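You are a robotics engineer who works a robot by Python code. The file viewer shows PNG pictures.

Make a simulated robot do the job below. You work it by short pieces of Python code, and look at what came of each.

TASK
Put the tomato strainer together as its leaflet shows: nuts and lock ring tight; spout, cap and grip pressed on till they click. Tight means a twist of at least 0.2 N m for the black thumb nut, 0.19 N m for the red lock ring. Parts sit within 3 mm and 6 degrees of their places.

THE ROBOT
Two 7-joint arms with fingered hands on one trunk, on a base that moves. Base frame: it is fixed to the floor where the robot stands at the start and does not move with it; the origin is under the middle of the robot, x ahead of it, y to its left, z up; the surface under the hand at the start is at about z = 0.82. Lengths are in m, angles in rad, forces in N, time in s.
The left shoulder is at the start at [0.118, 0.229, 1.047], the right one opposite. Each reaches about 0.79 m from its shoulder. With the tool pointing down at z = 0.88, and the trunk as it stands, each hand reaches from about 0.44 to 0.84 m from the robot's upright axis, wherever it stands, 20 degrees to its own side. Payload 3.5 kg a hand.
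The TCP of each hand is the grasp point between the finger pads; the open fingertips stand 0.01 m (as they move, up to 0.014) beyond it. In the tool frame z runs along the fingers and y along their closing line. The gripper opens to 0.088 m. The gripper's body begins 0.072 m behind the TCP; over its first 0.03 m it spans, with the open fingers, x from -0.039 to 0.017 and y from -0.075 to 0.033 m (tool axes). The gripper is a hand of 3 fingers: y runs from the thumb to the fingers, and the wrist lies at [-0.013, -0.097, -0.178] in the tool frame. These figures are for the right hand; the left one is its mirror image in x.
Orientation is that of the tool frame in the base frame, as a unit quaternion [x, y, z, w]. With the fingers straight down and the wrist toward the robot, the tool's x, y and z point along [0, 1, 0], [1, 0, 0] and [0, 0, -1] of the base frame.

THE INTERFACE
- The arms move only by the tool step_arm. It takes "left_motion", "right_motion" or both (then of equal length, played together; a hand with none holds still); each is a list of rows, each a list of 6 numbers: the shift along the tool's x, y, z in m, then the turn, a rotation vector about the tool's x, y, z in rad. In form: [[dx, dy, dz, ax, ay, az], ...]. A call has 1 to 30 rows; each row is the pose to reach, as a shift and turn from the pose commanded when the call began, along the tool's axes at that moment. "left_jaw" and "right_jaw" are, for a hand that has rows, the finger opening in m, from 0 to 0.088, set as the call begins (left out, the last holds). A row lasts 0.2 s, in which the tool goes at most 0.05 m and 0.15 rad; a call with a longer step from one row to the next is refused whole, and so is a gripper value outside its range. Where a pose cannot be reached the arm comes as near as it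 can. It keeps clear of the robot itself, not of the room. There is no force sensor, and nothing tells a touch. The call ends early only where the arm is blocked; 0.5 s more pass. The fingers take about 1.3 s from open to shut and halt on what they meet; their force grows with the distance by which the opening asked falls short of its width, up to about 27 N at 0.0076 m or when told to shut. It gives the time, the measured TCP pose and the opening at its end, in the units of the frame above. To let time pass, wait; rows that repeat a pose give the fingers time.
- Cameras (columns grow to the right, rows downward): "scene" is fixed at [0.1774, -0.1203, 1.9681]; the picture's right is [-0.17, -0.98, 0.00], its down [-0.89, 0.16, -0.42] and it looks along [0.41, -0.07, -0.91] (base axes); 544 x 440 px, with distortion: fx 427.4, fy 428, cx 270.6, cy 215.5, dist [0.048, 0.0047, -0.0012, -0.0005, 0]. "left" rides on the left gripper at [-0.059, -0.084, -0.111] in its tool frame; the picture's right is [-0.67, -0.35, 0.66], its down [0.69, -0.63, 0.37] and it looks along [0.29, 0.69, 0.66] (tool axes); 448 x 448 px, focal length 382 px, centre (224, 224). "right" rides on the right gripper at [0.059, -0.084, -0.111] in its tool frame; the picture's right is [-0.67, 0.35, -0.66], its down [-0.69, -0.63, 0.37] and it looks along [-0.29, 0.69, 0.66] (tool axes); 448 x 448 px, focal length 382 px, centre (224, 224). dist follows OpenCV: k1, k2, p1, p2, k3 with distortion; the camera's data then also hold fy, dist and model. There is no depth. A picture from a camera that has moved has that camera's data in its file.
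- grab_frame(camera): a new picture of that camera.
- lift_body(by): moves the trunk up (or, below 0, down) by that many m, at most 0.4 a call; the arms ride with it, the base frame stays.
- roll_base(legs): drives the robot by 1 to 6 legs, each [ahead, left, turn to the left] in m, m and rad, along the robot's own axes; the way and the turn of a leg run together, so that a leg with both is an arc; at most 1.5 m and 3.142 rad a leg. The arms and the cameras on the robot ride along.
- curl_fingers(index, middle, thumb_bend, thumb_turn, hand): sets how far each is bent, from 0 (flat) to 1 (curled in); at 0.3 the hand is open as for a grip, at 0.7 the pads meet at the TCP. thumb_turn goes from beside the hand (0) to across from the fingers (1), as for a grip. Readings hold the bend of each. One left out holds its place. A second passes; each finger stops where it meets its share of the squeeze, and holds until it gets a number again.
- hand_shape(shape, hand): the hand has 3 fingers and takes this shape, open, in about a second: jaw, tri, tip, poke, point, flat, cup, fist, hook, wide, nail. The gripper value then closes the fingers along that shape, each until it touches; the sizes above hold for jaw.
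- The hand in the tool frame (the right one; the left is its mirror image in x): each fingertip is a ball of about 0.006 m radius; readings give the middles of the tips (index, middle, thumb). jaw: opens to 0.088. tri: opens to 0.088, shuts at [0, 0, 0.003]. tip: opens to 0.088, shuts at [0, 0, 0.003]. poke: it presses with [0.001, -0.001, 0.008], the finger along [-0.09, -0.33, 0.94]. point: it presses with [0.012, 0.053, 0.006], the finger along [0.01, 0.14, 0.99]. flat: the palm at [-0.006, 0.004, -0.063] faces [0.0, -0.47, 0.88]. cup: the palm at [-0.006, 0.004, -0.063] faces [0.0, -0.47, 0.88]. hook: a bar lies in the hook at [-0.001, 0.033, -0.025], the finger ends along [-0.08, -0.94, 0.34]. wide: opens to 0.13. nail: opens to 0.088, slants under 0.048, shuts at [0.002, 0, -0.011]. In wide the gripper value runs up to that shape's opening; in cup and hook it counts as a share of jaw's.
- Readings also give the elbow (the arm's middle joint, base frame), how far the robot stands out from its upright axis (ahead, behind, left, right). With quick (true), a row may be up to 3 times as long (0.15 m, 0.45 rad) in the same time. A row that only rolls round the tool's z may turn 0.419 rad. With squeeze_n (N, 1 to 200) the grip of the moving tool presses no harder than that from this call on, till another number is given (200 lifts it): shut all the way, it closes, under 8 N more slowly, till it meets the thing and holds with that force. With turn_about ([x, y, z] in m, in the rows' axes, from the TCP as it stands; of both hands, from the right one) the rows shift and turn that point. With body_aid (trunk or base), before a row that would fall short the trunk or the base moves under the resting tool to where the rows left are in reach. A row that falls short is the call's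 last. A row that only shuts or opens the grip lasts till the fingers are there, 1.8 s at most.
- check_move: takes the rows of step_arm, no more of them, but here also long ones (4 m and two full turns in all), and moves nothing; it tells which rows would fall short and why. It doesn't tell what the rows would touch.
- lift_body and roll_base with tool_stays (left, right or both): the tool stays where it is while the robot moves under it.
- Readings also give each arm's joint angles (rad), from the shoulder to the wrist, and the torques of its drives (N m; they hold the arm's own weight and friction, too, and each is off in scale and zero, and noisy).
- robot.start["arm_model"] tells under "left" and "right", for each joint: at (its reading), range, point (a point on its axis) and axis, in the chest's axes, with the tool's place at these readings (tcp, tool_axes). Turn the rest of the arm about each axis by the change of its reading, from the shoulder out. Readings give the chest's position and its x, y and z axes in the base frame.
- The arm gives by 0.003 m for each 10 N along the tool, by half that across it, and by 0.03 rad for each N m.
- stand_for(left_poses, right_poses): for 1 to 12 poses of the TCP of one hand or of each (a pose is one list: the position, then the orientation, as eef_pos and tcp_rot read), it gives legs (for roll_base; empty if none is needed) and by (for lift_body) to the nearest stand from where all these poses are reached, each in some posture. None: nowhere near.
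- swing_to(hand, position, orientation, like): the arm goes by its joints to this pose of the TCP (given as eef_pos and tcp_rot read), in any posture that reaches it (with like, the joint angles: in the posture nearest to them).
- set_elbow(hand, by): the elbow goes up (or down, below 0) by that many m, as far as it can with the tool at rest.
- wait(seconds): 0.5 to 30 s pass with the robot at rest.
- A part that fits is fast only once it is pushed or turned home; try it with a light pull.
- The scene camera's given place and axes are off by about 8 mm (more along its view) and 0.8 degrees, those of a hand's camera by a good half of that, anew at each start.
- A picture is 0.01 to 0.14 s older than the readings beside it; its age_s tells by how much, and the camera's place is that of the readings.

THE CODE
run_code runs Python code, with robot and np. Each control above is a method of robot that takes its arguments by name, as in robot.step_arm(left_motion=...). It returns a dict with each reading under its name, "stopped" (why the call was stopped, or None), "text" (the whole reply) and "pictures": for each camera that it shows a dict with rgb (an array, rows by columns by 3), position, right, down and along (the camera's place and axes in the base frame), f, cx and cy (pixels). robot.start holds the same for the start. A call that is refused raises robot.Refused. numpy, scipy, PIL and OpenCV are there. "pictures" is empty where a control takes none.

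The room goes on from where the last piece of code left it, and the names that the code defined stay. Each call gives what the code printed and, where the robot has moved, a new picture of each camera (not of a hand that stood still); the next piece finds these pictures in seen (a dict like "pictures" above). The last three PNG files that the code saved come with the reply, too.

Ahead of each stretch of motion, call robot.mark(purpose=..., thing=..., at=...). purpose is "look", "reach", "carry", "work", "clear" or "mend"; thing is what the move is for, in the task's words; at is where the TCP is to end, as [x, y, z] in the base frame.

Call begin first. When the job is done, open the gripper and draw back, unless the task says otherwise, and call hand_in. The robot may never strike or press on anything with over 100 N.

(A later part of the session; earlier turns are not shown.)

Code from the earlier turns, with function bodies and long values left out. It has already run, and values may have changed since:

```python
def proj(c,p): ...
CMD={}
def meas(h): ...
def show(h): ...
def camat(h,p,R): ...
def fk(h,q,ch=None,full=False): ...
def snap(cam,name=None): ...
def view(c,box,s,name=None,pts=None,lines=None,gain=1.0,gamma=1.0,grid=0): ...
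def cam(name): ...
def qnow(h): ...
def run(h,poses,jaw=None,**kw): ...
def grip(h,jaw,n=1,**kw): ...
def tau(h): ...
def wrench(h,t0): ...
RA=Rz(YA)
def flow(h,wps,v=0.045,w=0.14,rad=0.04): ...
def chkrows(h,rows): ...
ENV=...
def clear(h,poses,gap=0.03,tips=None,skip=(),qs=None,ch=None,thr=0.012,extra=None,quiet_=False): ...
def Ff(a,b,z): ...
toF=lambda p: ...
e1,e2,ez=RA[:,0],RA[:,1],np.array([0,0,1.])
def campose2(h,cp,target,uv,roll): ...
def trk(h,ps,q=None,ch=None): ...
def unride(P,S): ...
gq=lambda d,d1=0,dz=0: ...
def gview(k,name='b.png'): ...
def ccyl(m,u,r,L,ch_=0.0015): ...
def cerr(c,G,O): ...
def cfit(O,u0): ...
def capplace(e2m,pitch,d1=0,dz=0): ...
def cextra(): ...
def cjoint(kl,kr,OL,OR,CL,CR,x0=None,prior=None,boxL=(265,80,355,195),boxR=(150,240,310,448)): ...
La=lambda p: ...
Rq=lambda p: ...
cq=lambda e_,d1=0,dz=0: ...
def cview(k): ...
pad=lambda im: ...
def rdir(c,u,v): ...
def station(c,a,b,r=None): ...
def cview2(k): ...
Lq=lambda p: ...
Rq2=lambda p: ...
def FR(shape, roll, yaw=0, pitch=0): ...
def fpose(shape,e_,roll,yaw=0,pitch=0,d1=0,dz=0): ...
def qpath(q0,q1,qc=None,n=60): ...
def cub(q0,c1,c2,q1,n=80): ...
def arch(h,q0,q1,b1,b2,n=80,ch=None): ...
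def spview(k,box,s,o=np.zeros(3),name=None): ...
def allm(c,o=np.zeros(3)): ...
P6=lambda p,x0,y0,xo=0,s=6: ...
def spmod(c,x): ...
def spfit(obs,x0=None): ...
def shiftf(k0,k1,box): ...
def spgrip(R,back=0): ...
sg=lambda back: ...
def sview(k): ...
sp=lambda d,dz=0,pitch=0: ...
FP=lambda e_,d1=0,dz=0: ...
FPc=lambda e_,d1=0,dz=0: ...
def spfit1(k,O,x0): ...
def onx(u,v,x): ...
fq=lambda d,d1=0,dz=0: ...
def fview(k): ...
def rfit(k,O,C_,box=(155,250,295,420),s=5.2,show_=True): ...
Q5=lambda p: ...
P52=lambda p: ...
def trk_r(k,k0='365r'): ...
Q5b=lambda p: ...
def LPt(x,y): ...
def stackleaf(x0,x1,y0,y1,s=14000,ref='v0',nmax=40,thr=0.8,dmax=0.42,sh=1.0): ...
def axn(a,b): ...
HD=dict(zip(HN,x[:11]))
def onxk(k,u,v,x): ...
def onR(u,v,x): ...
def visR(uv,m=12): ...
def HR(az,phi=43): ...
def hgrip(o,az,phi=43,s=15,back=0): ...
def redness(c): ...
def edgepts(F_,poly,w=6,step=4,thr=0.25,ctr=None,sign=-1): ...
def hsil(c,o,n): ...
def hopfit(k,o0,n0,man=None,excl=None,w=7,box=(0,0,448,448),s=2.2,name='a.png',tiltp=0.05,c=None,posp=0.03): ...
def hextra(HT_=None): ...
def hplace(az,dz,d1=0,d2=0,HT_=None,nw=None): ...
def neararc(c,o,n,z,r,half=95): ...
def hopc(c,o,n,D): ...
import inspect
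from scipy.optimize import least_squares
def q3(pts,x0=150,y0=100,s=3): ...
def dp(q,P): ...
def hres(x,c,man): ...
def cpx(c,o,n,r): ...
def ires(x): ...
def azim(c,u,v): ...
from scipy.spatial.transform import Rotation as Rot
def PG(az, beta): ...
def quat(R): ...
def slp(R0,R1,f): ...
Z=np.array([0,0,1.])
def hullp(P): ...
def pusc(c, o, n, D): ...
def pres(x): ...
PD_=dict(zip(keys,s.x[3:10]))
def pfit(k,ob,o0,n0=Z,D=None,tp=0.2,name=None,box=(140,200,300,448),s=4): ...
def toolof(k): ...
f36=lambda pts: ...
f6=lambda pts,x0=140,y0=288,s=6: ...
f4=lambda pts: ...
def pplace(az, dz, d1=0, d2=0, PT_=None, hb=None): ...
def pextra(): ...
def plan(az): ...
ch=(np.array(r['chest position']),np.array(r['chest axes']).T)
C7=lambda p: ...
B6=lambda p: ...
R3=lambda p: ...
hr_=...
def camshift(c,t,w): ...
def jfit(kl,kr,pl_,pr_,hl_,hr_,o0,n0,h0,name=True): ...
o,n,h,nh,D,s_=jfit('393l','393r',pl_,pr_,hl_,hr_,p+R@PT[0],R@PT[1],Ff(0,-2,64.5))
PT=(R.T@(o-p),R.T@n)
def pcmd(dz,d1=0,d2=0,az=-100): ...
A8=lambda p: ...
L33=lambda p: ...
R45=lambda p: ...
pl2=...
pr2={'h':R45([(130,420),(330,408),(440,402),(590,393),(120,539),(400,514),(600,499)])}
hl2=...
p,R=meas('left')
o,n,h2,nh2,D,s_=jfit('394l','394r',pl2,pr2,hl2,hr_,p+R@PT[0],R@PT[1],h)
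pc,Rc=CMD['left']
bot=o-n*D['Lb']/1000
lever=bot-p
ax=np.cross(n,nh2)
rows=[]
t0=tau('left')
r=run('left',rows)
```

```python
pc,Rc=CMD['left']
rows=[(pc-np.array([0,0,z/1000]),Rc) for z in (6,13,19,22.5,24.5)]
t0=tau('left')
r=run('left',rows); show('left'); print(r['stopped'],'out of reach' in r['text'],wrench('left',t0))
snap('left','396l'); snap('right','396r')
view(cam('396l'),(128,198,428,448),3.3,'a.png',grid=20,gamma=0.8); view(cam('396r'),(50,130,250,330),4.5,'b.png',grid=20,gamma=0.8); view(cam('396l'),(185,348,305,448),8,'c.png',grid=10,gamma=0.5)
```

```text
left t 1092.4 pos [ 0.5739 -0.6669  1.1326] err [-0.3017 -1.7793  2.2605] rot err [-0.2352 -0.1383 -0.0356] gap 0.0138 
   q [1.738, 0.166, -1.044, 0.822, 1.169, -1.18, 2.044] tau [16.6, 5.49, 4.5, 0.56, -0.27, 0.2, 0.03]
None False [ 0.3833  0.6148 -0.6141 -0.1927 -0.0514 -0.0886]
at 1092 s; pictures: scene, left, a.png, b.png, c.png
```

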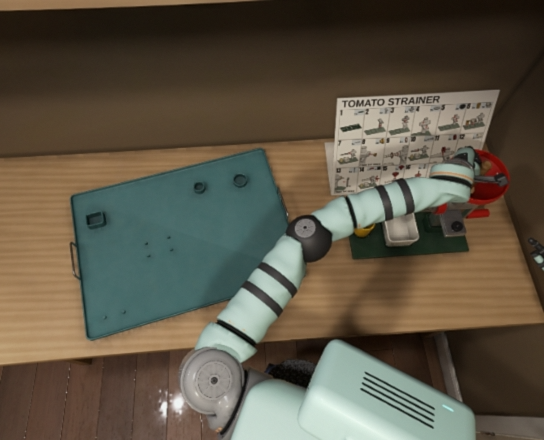

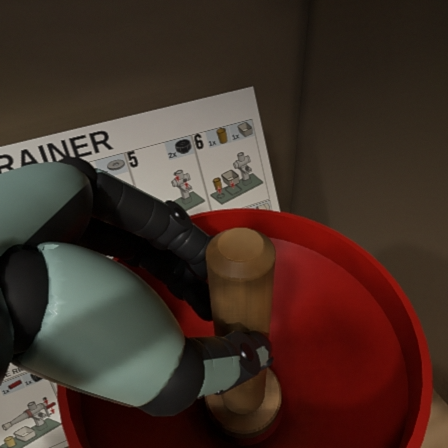

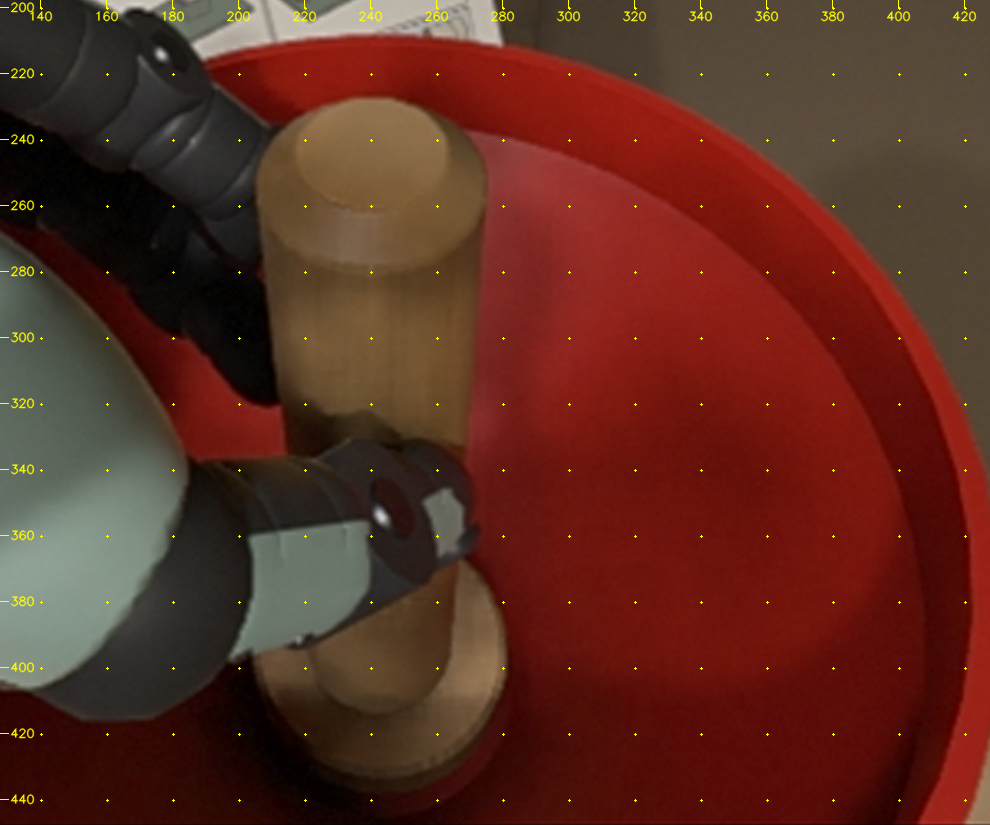

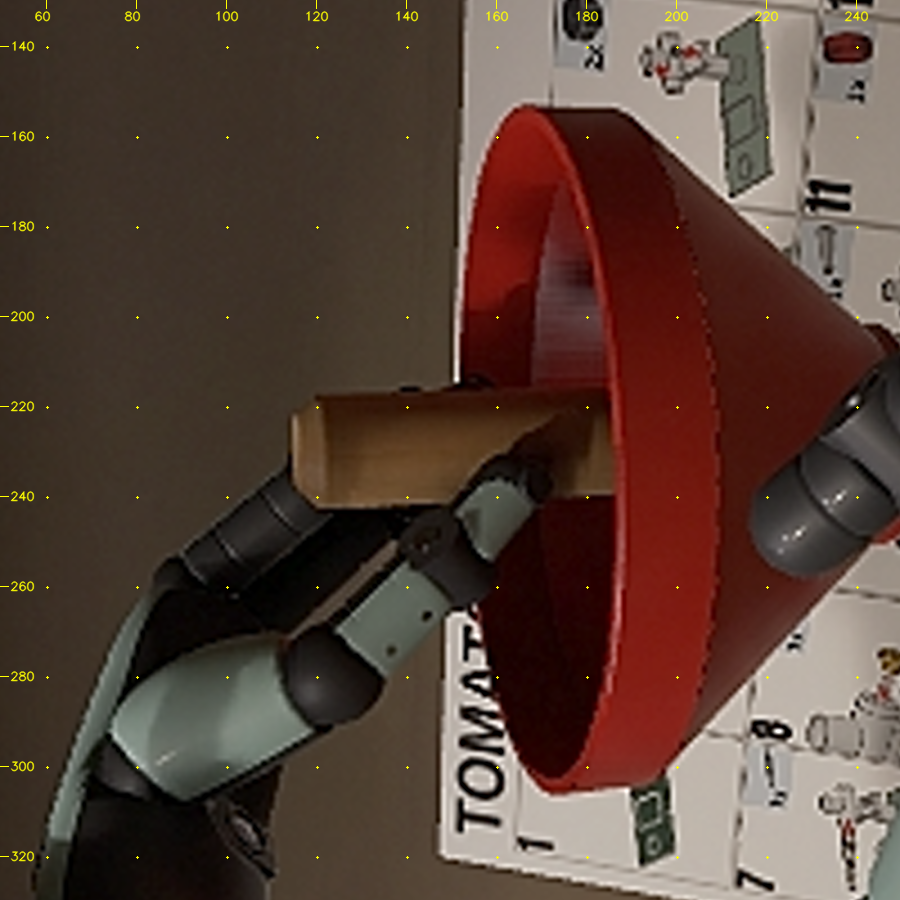

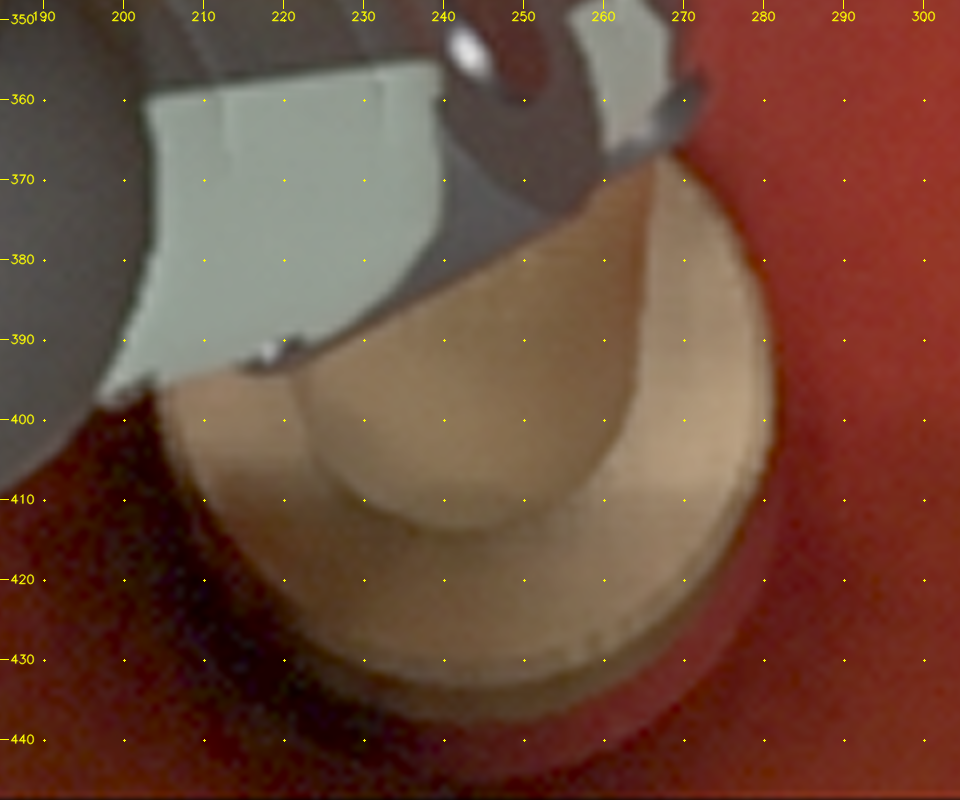

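```python
pc,Rc=CMD['left']
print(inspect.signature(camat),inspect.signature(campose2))
c0=cam('396l'); p0,R0=meas('left')
def camfor(P):
    c=dict(c0); Rr=P[1]@R0.T
    c['position']=P[0]+Rr@(np.array(c0['position'])-p0)
    for k in ('right','down','along'): c[k]=Rr@np.array(c0[k])
    return c
pts={'spout':Ff(0,222,33),'tip':Ff(0,180,33),'ring':Ff(0,48,33),'hop':Ff(0,0,166),'ptop':Ff(0,0,210),'cup':Ff(0,215,-60),'tub':Ff(0,120,-70)}
for az,be in ((-100,48),(-85,35),(-70,25),(-85,20),(-70,40)):
  for P in ((-120,330,200),(-150,330,150),(-120,400,170),(-170,380,120)):
    c=camfor((Ff(*P),PG(az,be)))
    print(az,be,P,np.round(toF(c['position'])),{k:tuple(np.round(proj(c,v)).astype(int).tolist()) for k,v in pts.items()})
```

```text
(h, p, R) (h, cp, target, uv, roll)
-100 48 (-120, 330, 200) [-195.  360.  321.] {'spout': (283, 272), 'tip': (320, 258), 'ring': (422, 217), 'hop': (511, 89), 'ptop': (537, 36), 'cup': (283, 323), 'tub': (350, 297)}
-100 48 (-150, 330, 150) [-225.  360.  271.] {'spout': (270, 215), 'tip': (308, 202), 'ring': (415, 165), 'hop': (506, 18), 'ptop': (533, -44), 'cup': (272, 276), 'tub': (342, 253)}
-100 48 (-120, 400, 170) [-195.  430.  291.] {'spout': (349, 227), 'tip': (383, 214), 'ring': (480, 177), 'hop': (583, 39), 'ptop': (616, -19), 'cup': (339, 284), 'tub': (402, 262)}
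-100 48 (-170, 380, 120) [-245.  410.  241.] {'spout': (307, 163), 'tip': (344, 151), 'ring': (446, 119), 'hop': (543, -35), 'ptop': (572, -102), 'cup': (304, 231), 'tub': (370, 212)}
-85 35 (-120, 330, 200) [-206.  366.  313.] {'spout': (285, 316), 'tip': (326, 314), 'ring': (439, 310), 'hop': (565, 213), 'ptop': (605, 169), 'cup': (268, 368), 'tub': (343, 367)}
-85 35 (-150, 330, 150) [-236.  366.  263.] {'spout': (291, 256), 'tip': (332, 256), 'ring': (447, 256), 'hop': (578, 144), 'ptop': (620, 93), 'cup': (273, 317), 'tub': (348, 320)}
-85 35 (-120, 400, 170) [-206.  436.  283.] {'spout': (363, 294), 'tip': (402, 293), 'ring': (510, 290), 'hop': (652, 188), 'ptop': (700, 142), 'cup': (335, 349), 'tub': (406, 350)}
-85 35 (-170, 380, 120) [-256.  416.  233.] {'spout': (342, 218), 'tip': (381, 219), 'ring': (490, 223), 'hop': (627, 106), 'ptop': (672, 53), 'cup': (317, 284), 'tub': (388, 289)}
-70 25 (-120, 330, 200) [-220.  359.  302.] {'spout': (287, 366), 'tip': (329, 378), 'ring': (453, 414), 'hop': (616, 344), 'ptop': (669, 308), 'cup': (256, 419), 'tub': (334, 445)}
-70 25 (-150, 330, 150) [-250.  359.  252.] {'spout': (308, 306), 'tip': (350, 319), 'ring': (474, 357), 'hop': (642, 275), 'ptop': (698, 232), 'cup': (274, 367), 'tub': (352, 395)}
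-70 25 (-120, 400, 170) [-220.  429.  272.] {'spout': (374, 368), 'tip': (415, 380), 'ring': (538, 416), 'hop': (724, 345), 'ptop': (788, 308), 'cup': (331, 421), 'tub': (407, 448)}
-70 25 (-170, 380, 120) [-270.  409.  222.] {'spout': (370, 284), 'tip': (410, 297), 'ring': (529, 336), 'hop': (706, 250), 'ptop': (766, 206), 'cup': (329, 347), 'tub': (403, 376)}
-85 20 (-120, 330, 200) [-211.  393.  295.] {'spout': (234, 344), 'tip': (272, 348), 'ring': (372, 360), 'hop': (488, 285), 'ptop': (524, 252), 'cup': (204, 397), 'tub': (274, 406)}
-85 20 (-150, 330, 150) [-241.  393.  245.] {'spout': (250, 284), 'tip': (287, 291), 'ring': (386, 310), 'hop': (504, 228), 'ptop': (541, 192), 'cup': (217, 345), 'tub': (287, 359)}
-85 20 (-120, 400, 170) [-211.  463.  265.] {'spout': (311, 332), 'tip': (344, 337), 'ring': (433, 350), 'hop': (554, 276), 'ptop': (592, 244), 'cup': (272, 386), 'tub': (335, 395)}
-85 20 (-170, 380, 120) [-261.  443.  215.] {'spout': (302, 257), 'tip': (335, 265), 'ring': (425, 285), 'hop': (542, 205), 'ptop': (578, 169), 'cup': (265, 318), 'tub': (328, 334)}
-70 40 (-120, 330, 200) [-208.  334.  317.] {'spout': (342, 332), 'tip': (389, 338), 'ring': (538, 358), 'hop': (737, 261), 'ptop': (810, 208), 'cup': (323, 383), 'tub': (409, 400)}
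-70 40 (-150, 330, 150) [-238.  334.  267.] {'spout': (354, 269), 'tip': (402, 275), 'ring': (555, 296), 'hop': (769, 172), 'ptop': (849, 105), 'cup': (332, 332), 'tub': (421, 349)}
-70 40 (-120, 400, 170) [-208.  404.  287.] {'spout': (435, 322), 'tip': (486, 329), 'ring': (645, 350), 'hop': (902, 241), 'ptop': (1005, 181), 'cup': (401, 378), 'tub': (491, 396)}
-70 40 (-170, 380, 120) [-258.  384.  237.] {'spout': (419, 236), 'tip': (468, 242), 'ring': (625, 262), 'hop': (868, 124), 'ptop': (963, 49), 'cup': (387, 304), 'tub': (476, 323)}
at 1092 s; pictures: none, as the robot has not moved
```

```python
ENV['pushon']=('c',Ff(0,-2,95),Ff(0,-2,210),0.011,0.011)
ret=(pc-0.075*Rc[:,2],Rc); END=(Ff(-120,335,200),Rc)
rows=flow('left',[ret,END],v=0.04,w=0.1,rad=0.04)
clear('left',rows,gap=0.04,ch=ch,thr=0.03); ok=chkrows('left',rows)
Q=trk('left',rows,qnow('left'),ch); Q=Q[0] if isinstance(Q,tuple) else Q
print([np.round(toF(P[0])).tolist() for P in rows], np.round(fk('left',Q[-1][0] if isinstance(Q[-1],tuple) else Q[-1],ch,True)[2][3],2))
if ok:
    robot.mark(purpose='clear',thing='wooden pusher',at=[float(x) for x in END[0]])
    r=grip('left',0.04)
    snap('left','397l'); snap('right','397r')
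    r=run('left',rows); show('left'); print(r['stopped'],r['left_elbow'])
    snap('left','398l'); snap('right','398r'); snap('scene','398s')
    view(cam('397l'),(185,348,305,448),8,'a.png',grid=10,gamma=0.5); view(cam('398r'),(50,130,250,330),4.5,'b.png',grid=20,gamma=0.8); view(cam('398l'),(200,130,448,378),4,'c.png',grid=20,gamma=0.7)
```

```text
clear: [(13.1, 'pushon', 0, 'indextip'), (22.4, 'rim1', 0, 'middletip'), (23.3, 'rim2', 0, 'middletip'), (26.9, 'rim0', 0, 'middletip')]
left 11 rows: every row is in reach
trk n 11 maxerr 0.0 min margin 0.03 max dq 0.22 end [ 1.36  1.24 -0.76  2.48  1.57 -1.68  2.69]
[[2.0, 17.0, 189.0], [3.0, 44.0, 216.0], [-7.0, 78.0, 226.0], [-22.0, 113.0, 223.0], [-37.0, 147.0, 220.0], [-52.0, 182.0, 216.0], [-67.0, 216.0, 213.0], [-83.0, 251.0, 209.0], [-98.0, 285.0, 205.0], [-113.0, 319.0, 202.0], [-120.0, 335.0, 200.0]] [0.53 0.08 1.22]
left t 1093.9 pos [ 0.5736 -0.668   1.1319] err [-0.6017 -2.8793  1.5605] rot err [-0.2352 -0.1383 -0.0356] gap 0.0395 
   q [1.737, 0.166, -1.044, 0.822, 1.169, -1.18, 2.044] tau [16.26, 5.32, 4.24, 0.64, -0.25, 0.24, 0.0]
tips [[-0.0049, 0.0256, 0.0045], [0.0091, 0.0259, 0.0028], [-0.0001, -0.0272, 0.0032]] bend [0.51, 0.52, 0.52, 1.0]
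left t 1096.6 pos [ 0.489  -0.3233  1.1576] err [-0.6836 -0.8729  0.6   ] rot err [-0.3172 -0.2073 -0.0045] gap 0.0396 
   q [1.464, 1.312, -0.874, 2.477, 1.538, -1.571, 2.676] tau [9.94, 3.2, 4.57, -2.22, -0.41, -0.12, -0.04]
None [0.5298, 0.0827, 1.2452]
at 1097 s; pictures: scene, left, a.png, b.png, c.png
```

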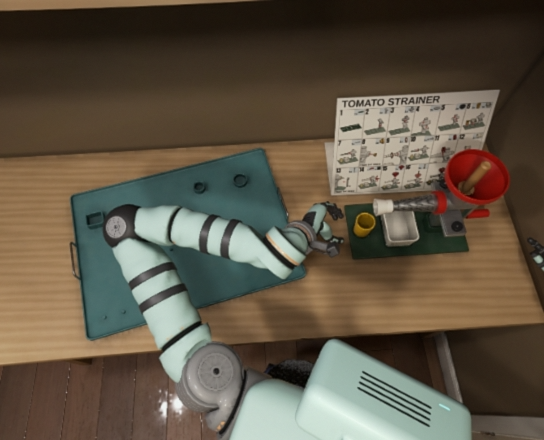

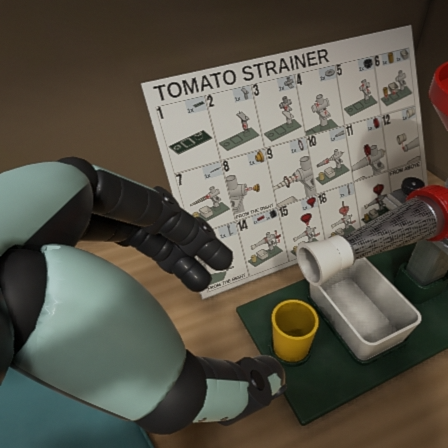

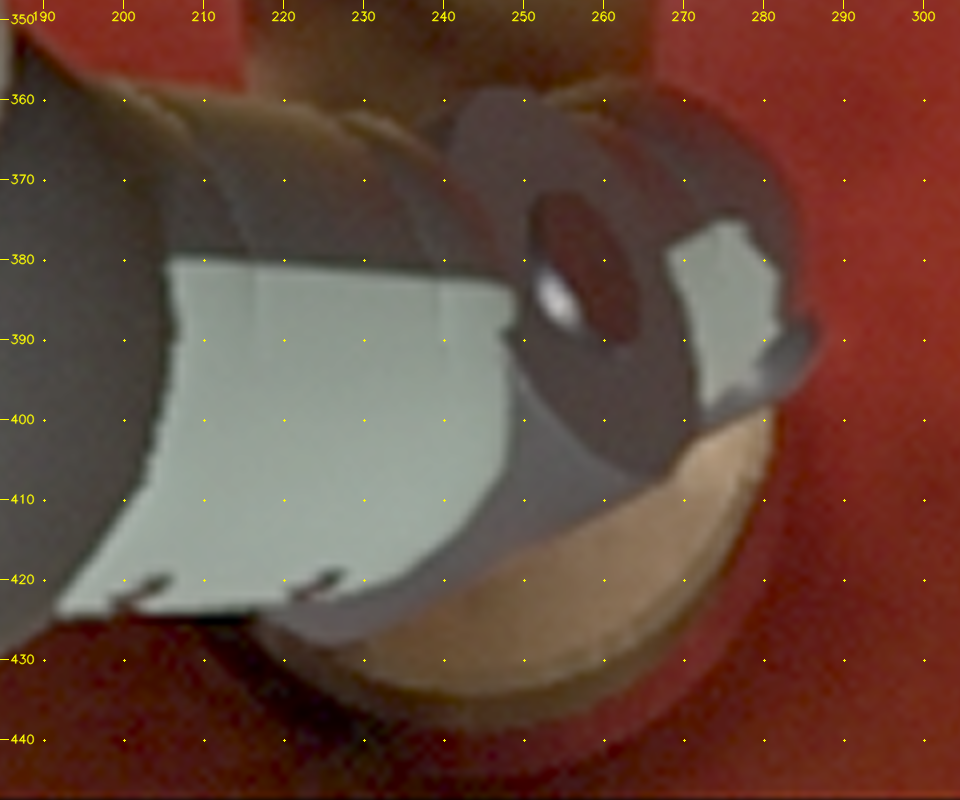

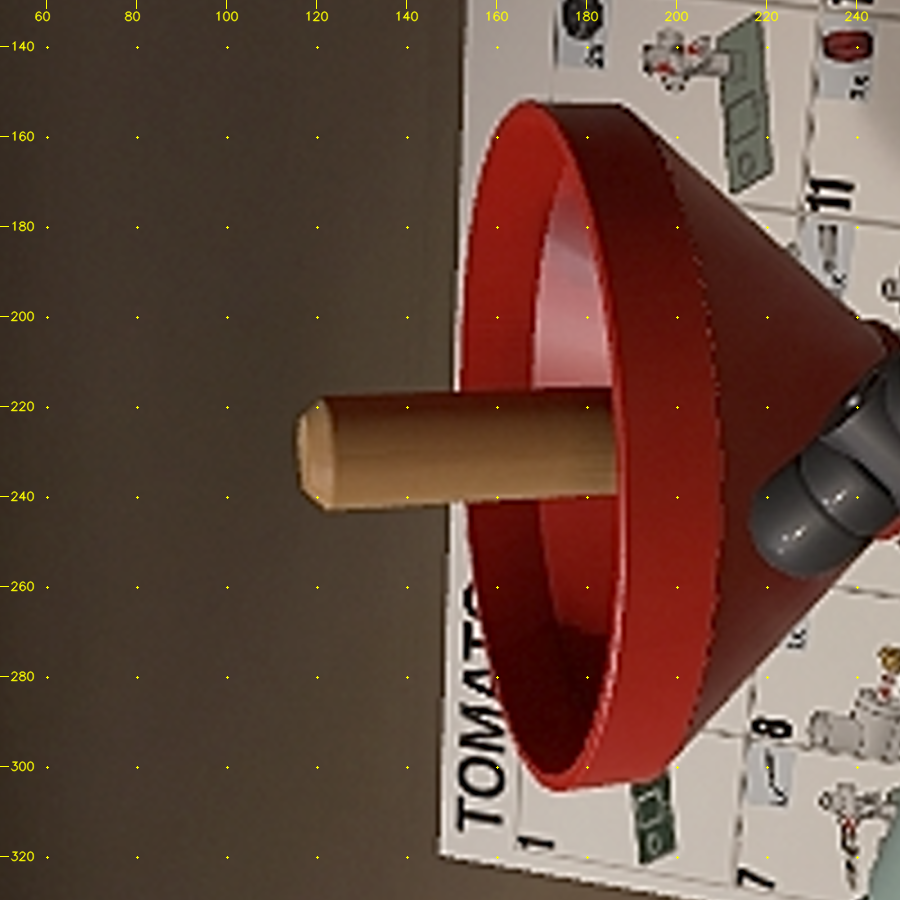

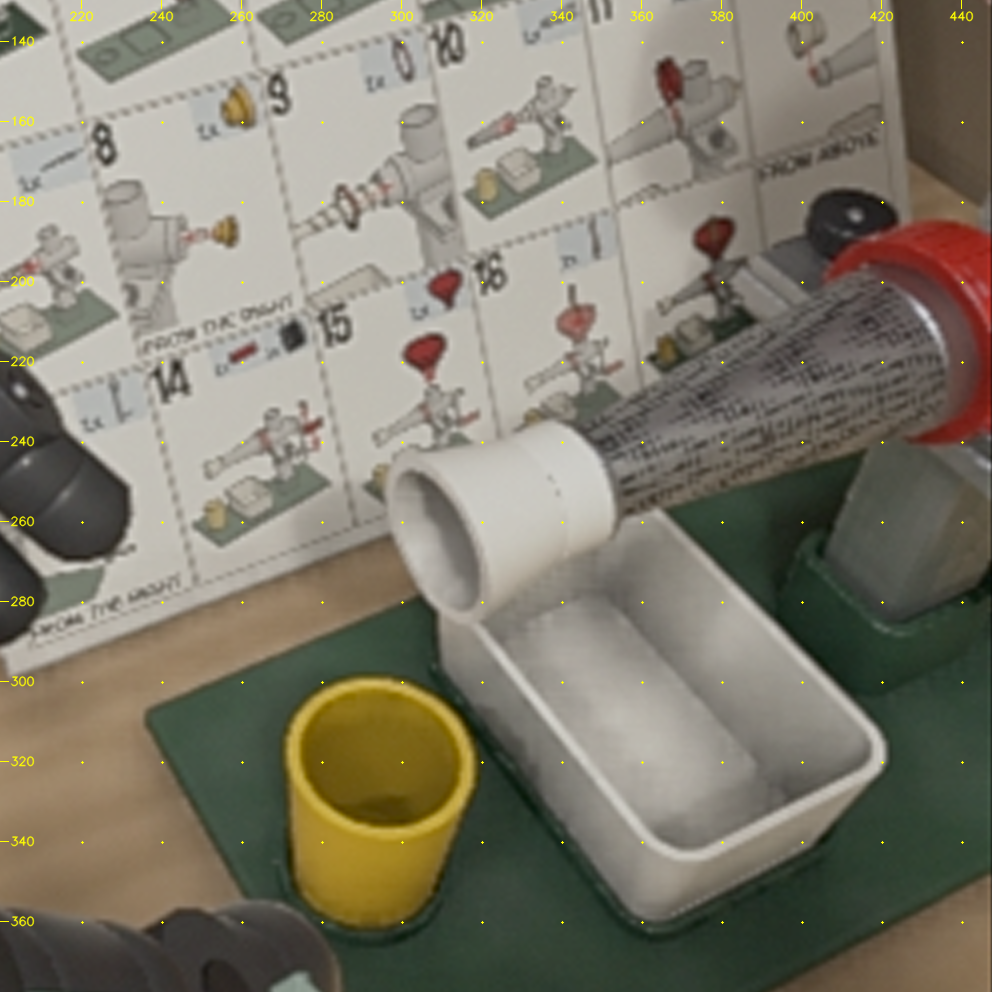

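```python
view(cam('398r'),(130,60,448,378),3.1,'a.png',grid=20,gamma=0.7); view(cam('398s'),(330,130,530,270),5,'b.png',grid=20,gamma=0.8); view(cam('378s'),(330,130,530,270),5,'c.png',grid=20,gamma=0.8)
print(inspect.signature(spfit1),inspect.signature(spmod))
```

```text
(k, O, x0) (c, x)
at 1097 s; pictures: a.png, b.png, c.png
```

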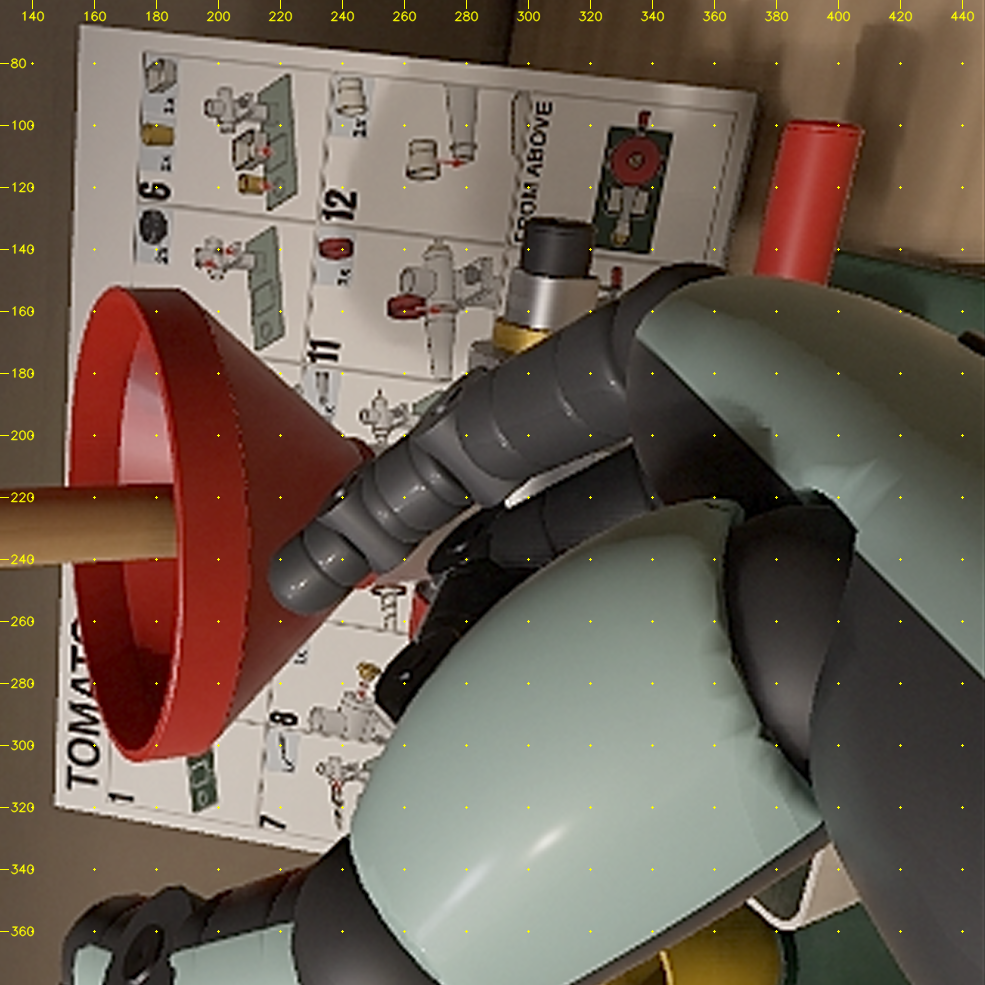

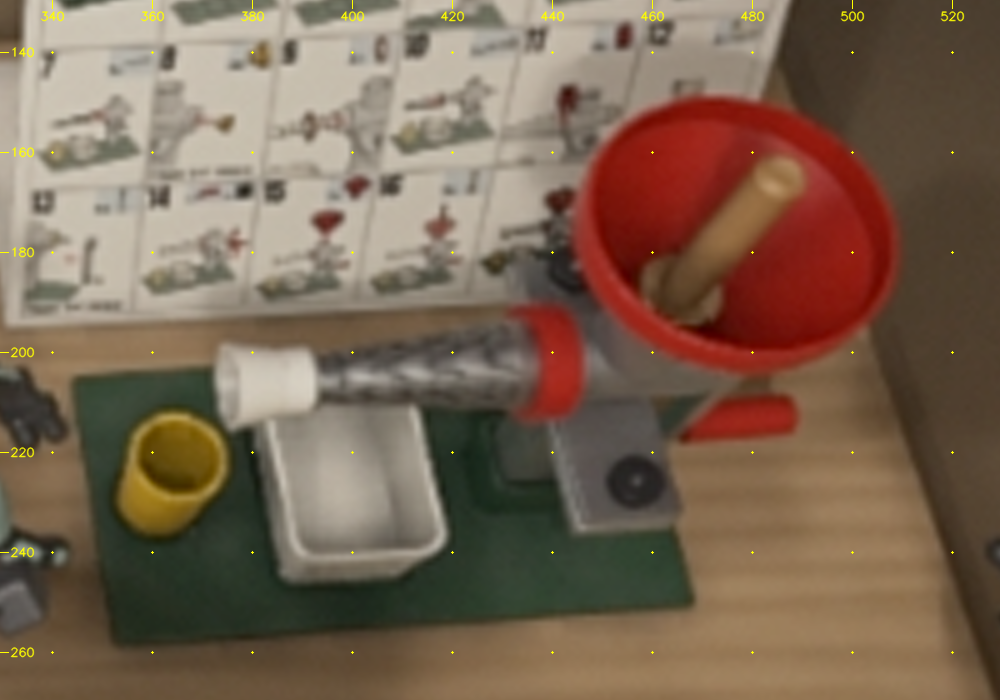

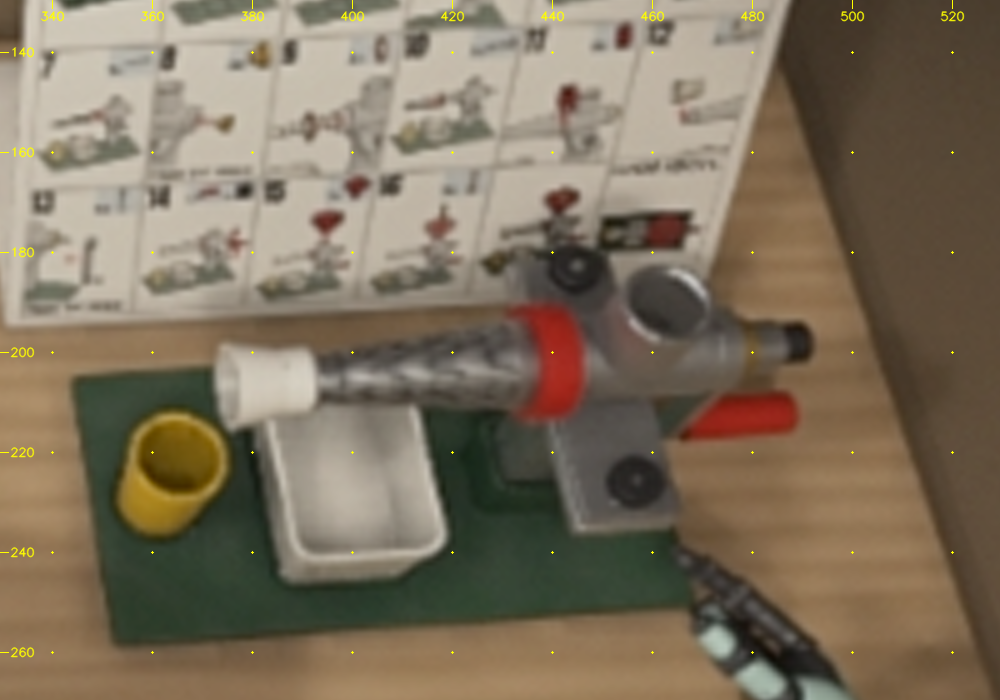

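```python
cr=cam('398r')
# pusher vs hopper (right camera)
R45=lambda p:f6(p,50,130,4.5)
hr2={k:[(u+0.5,v-0.9) for u,v in vv] for k,vv in hr_.items()}
def f(x):
    m=hopc(cr,x[:3],Z,HD); return np.array([dp(np.array(q)-0.5,m[k]) for k,v in hr2.items() for q in v])
sh_=least_squares(f,h2,x_scale=.001); hh=sh_.x
pr3={'h':R45([(335,396),(440,391),(600,387),(340,511),(440,502),(600,494)]),'top':R45([(296,450),(298,470)]),'ch':R45([(335,450)])}
def g(x):
    n=np.array([0,0,1.])+e2*x[1]; n/=np.linalg.norm(n)
    o=hh+Z*x[0]+e2*x[2]; m=pusc(cr,o,n,PD_); return np.array([dp(np.array(q)-0.5,m[k]) for k,v in pr3.items() for q in v])
sg=least_squares(g,[0.037,0,0],x_scale=[.001,.01,.001])
print('hopper rms',np.sqrt(np.mean(sh_.fun**2)),toF(hh),'| collar underside above hopper floor mm',sg.x[0]*1000-PD_['tc']-HD['h1'],'tilt',np.degrees(sg.x[1]),'side',sg.x[2]*1000,np.sqrt(np.mean(sg.fun**2)))
view(cr,(280,85,420,185),7,'a.png',grid=10,gamma=0.7)
view(cam('398l'),(285,190,445,300),6,'b.png',grid=10,gamma=0.9)
view(cam('391r'),(320,30,448,158),7,'c.png',grid=10,gamma=0.7)
```

```text
hopper rms 0.45695909717077277 [-1.4413 -2.433  65.9253] | collar underside above hopper floor mm 1.1916623398279569 tilt 0.08374836315848033 side -0.4482160907263331 0.277031540803802
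at 1097 s; pictures: a.png, b.png, c.png
```

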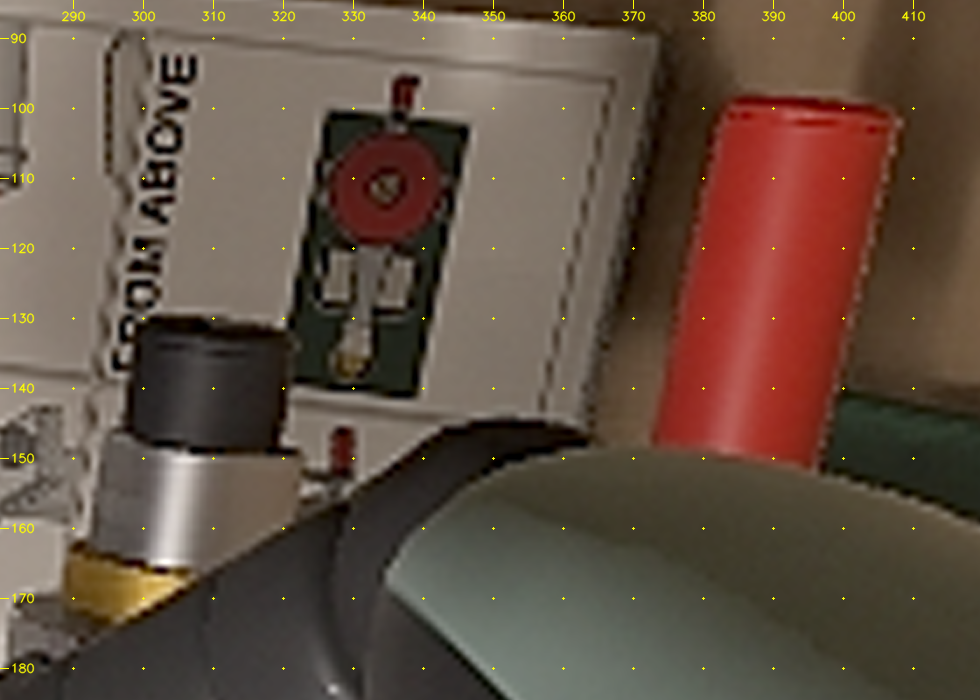

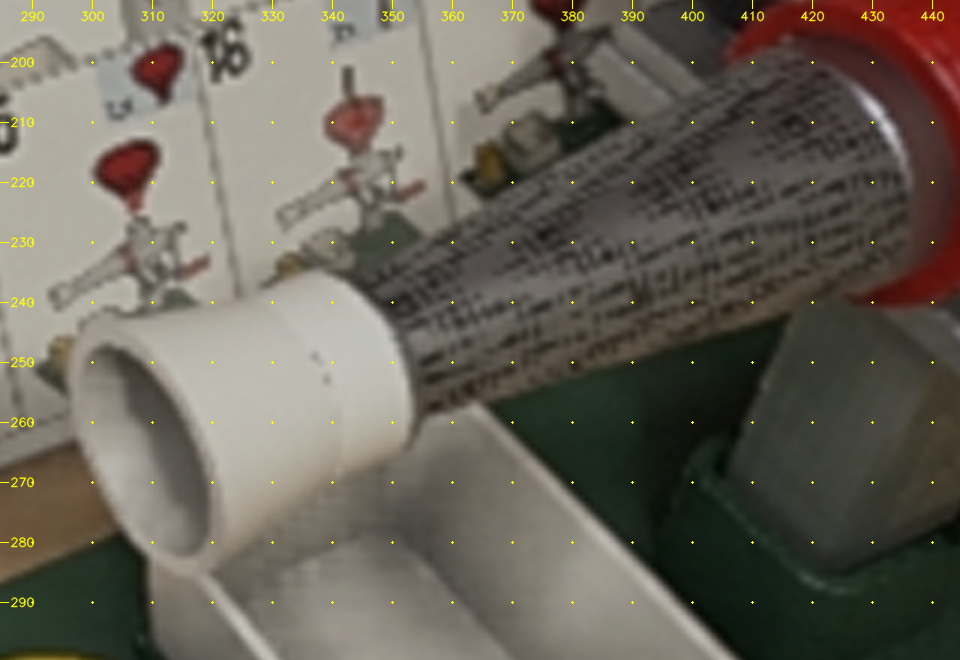

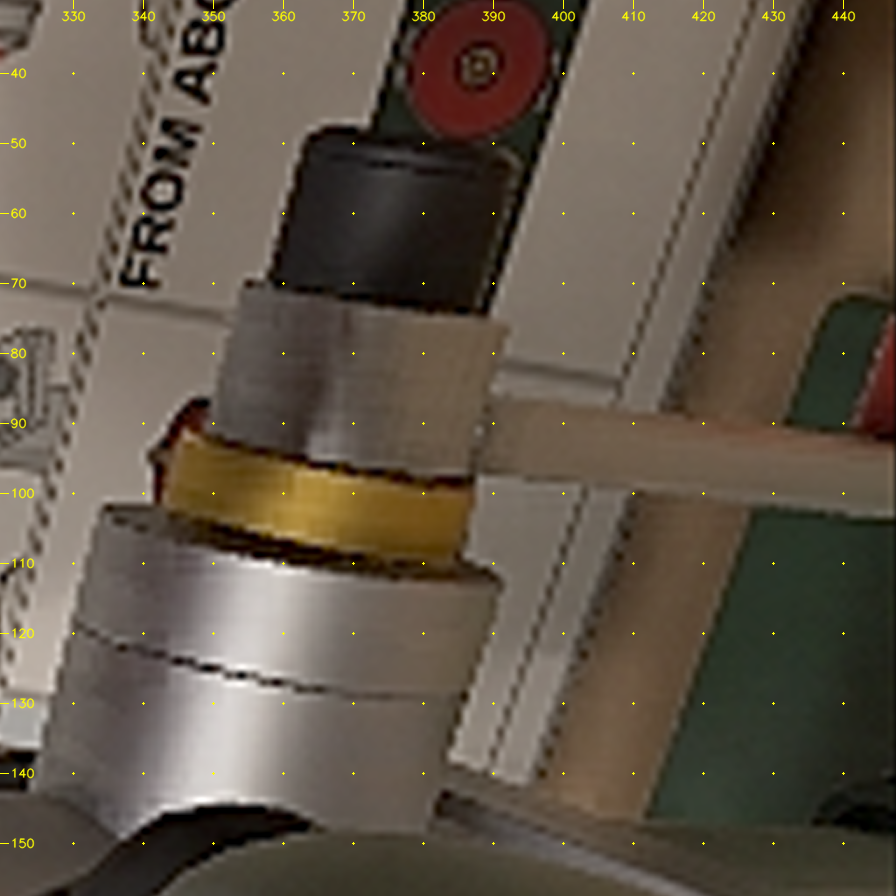

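```python
F7=lambda p:f6(p,280,85,7)
capp=F7([(131,365),(126,425),(293,355),(285,440)]); grp=F7([(705,150),(657,435),(893,140),(818,455)])
def cyl(a,b,r_): return hullp([cpx(cr,a,e2,r_),cpx(cr,b,e2,r_)])
def f(x):
    z0,th,rc_,rg=x
    c1=cyl(Ff(-1.4,-76,z0),Ff(-1.4,-96,z0),rc_/1000)
    g1=cyl(Ff(-1.4+95*np.sin(th),-68,z0-95*np.cos(th)),Ff(-1.4+95*np.sin(th),-135,z0-95*np.cos(th)),rg/1000)
    return np.array([dp(np.array(q)-0.5,c1) for q in capp]+[dp(np.array(q)-0.5,g1) for q in grp])
s_=least_squares(f,[33,0,11,12.5]); print(s_.x[0],np.degrees(s_.x[1]),s_.x[2:],np.sqrt(np.mean(s_.fun**2)))
# scene: change of the grip between before the hopper and now
a=cam('378s')['rgb'].astype(float); b=cam('398s')['rgb'].astype(float)
for im in (a,b):
    w=np.clip(im[209:222,470:492,0]-1.6*im[209:222,470:492,1]-20,0,None); yy,xx=np.mgrid[209:222,470:492]; print((w*xx).sum()/w.sum(),(w*yy).sum()/w.sum())
print(toF(meas('left')[0]),toF(meas('right')[0]))
view(cam('0s'),(0,0,544,440),1.8,'a.png'); view(cam('398s'),(0,0,544,440),1.8,'b.png')
```

```text
32.01074552028638 0.5339252121866281 [10.6784 11.913 ] 0.5307708064286824
479.2028185693984 212.94682614874466
479.3306363233614 213.27591111525638
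[-120.5845  334.0579  200.6   ] [-192.9318  -46.9831  197.9   ]
at 1097 s; pictures: a.png, b.png
```

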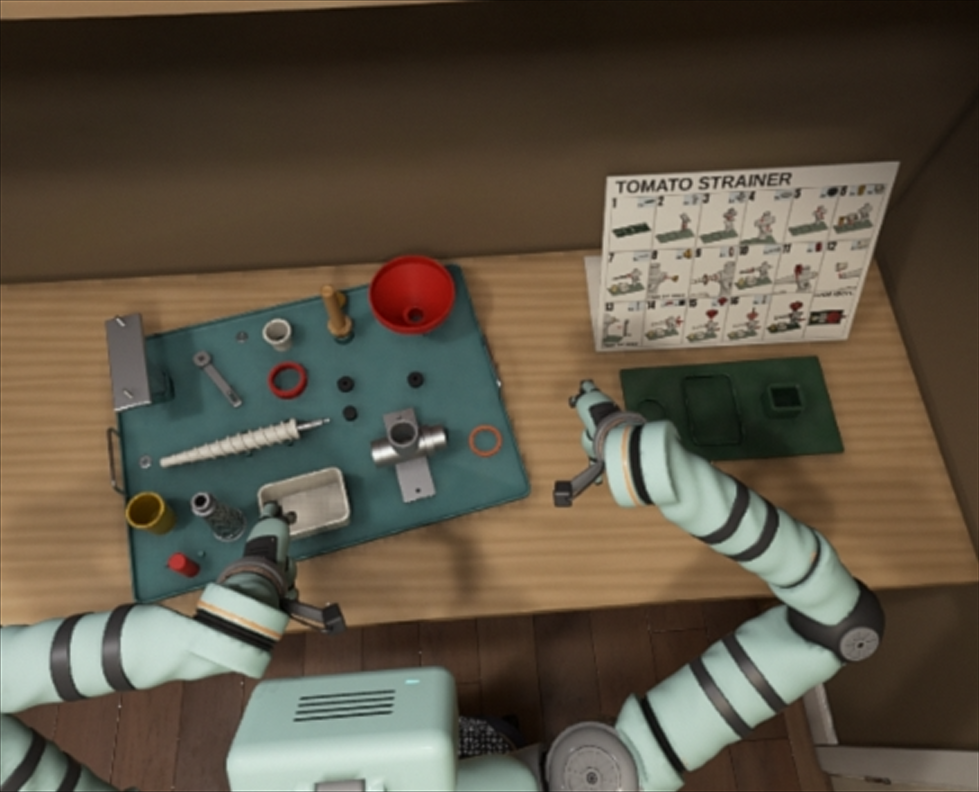

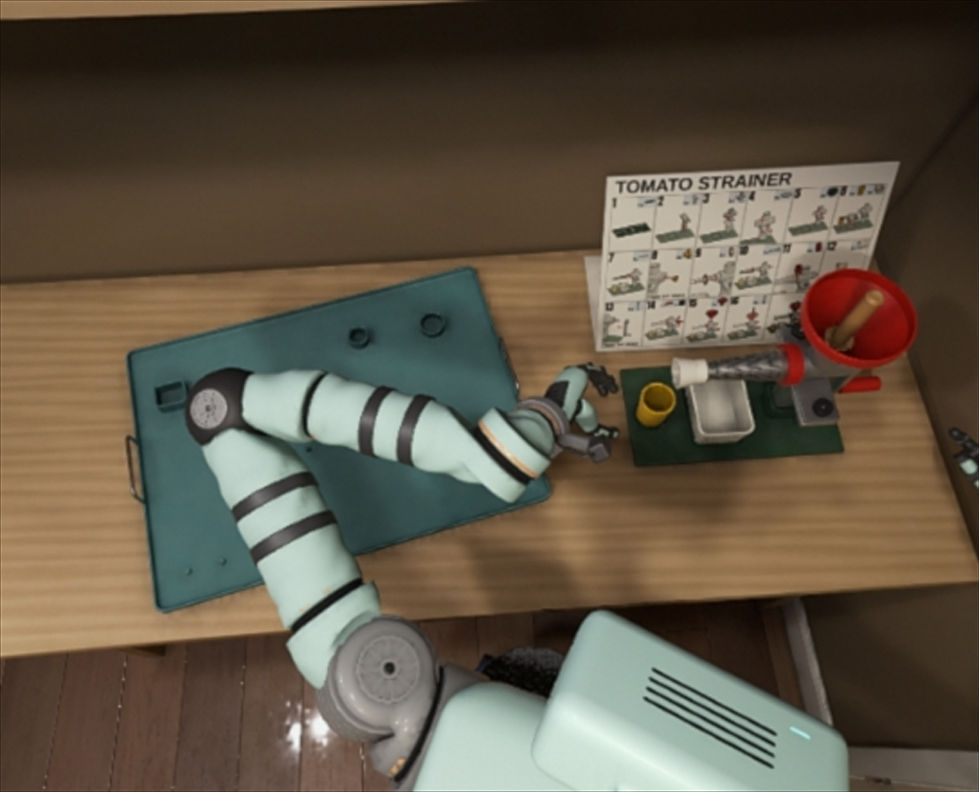

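Request:
hand_in()

```text
Handed in.
```

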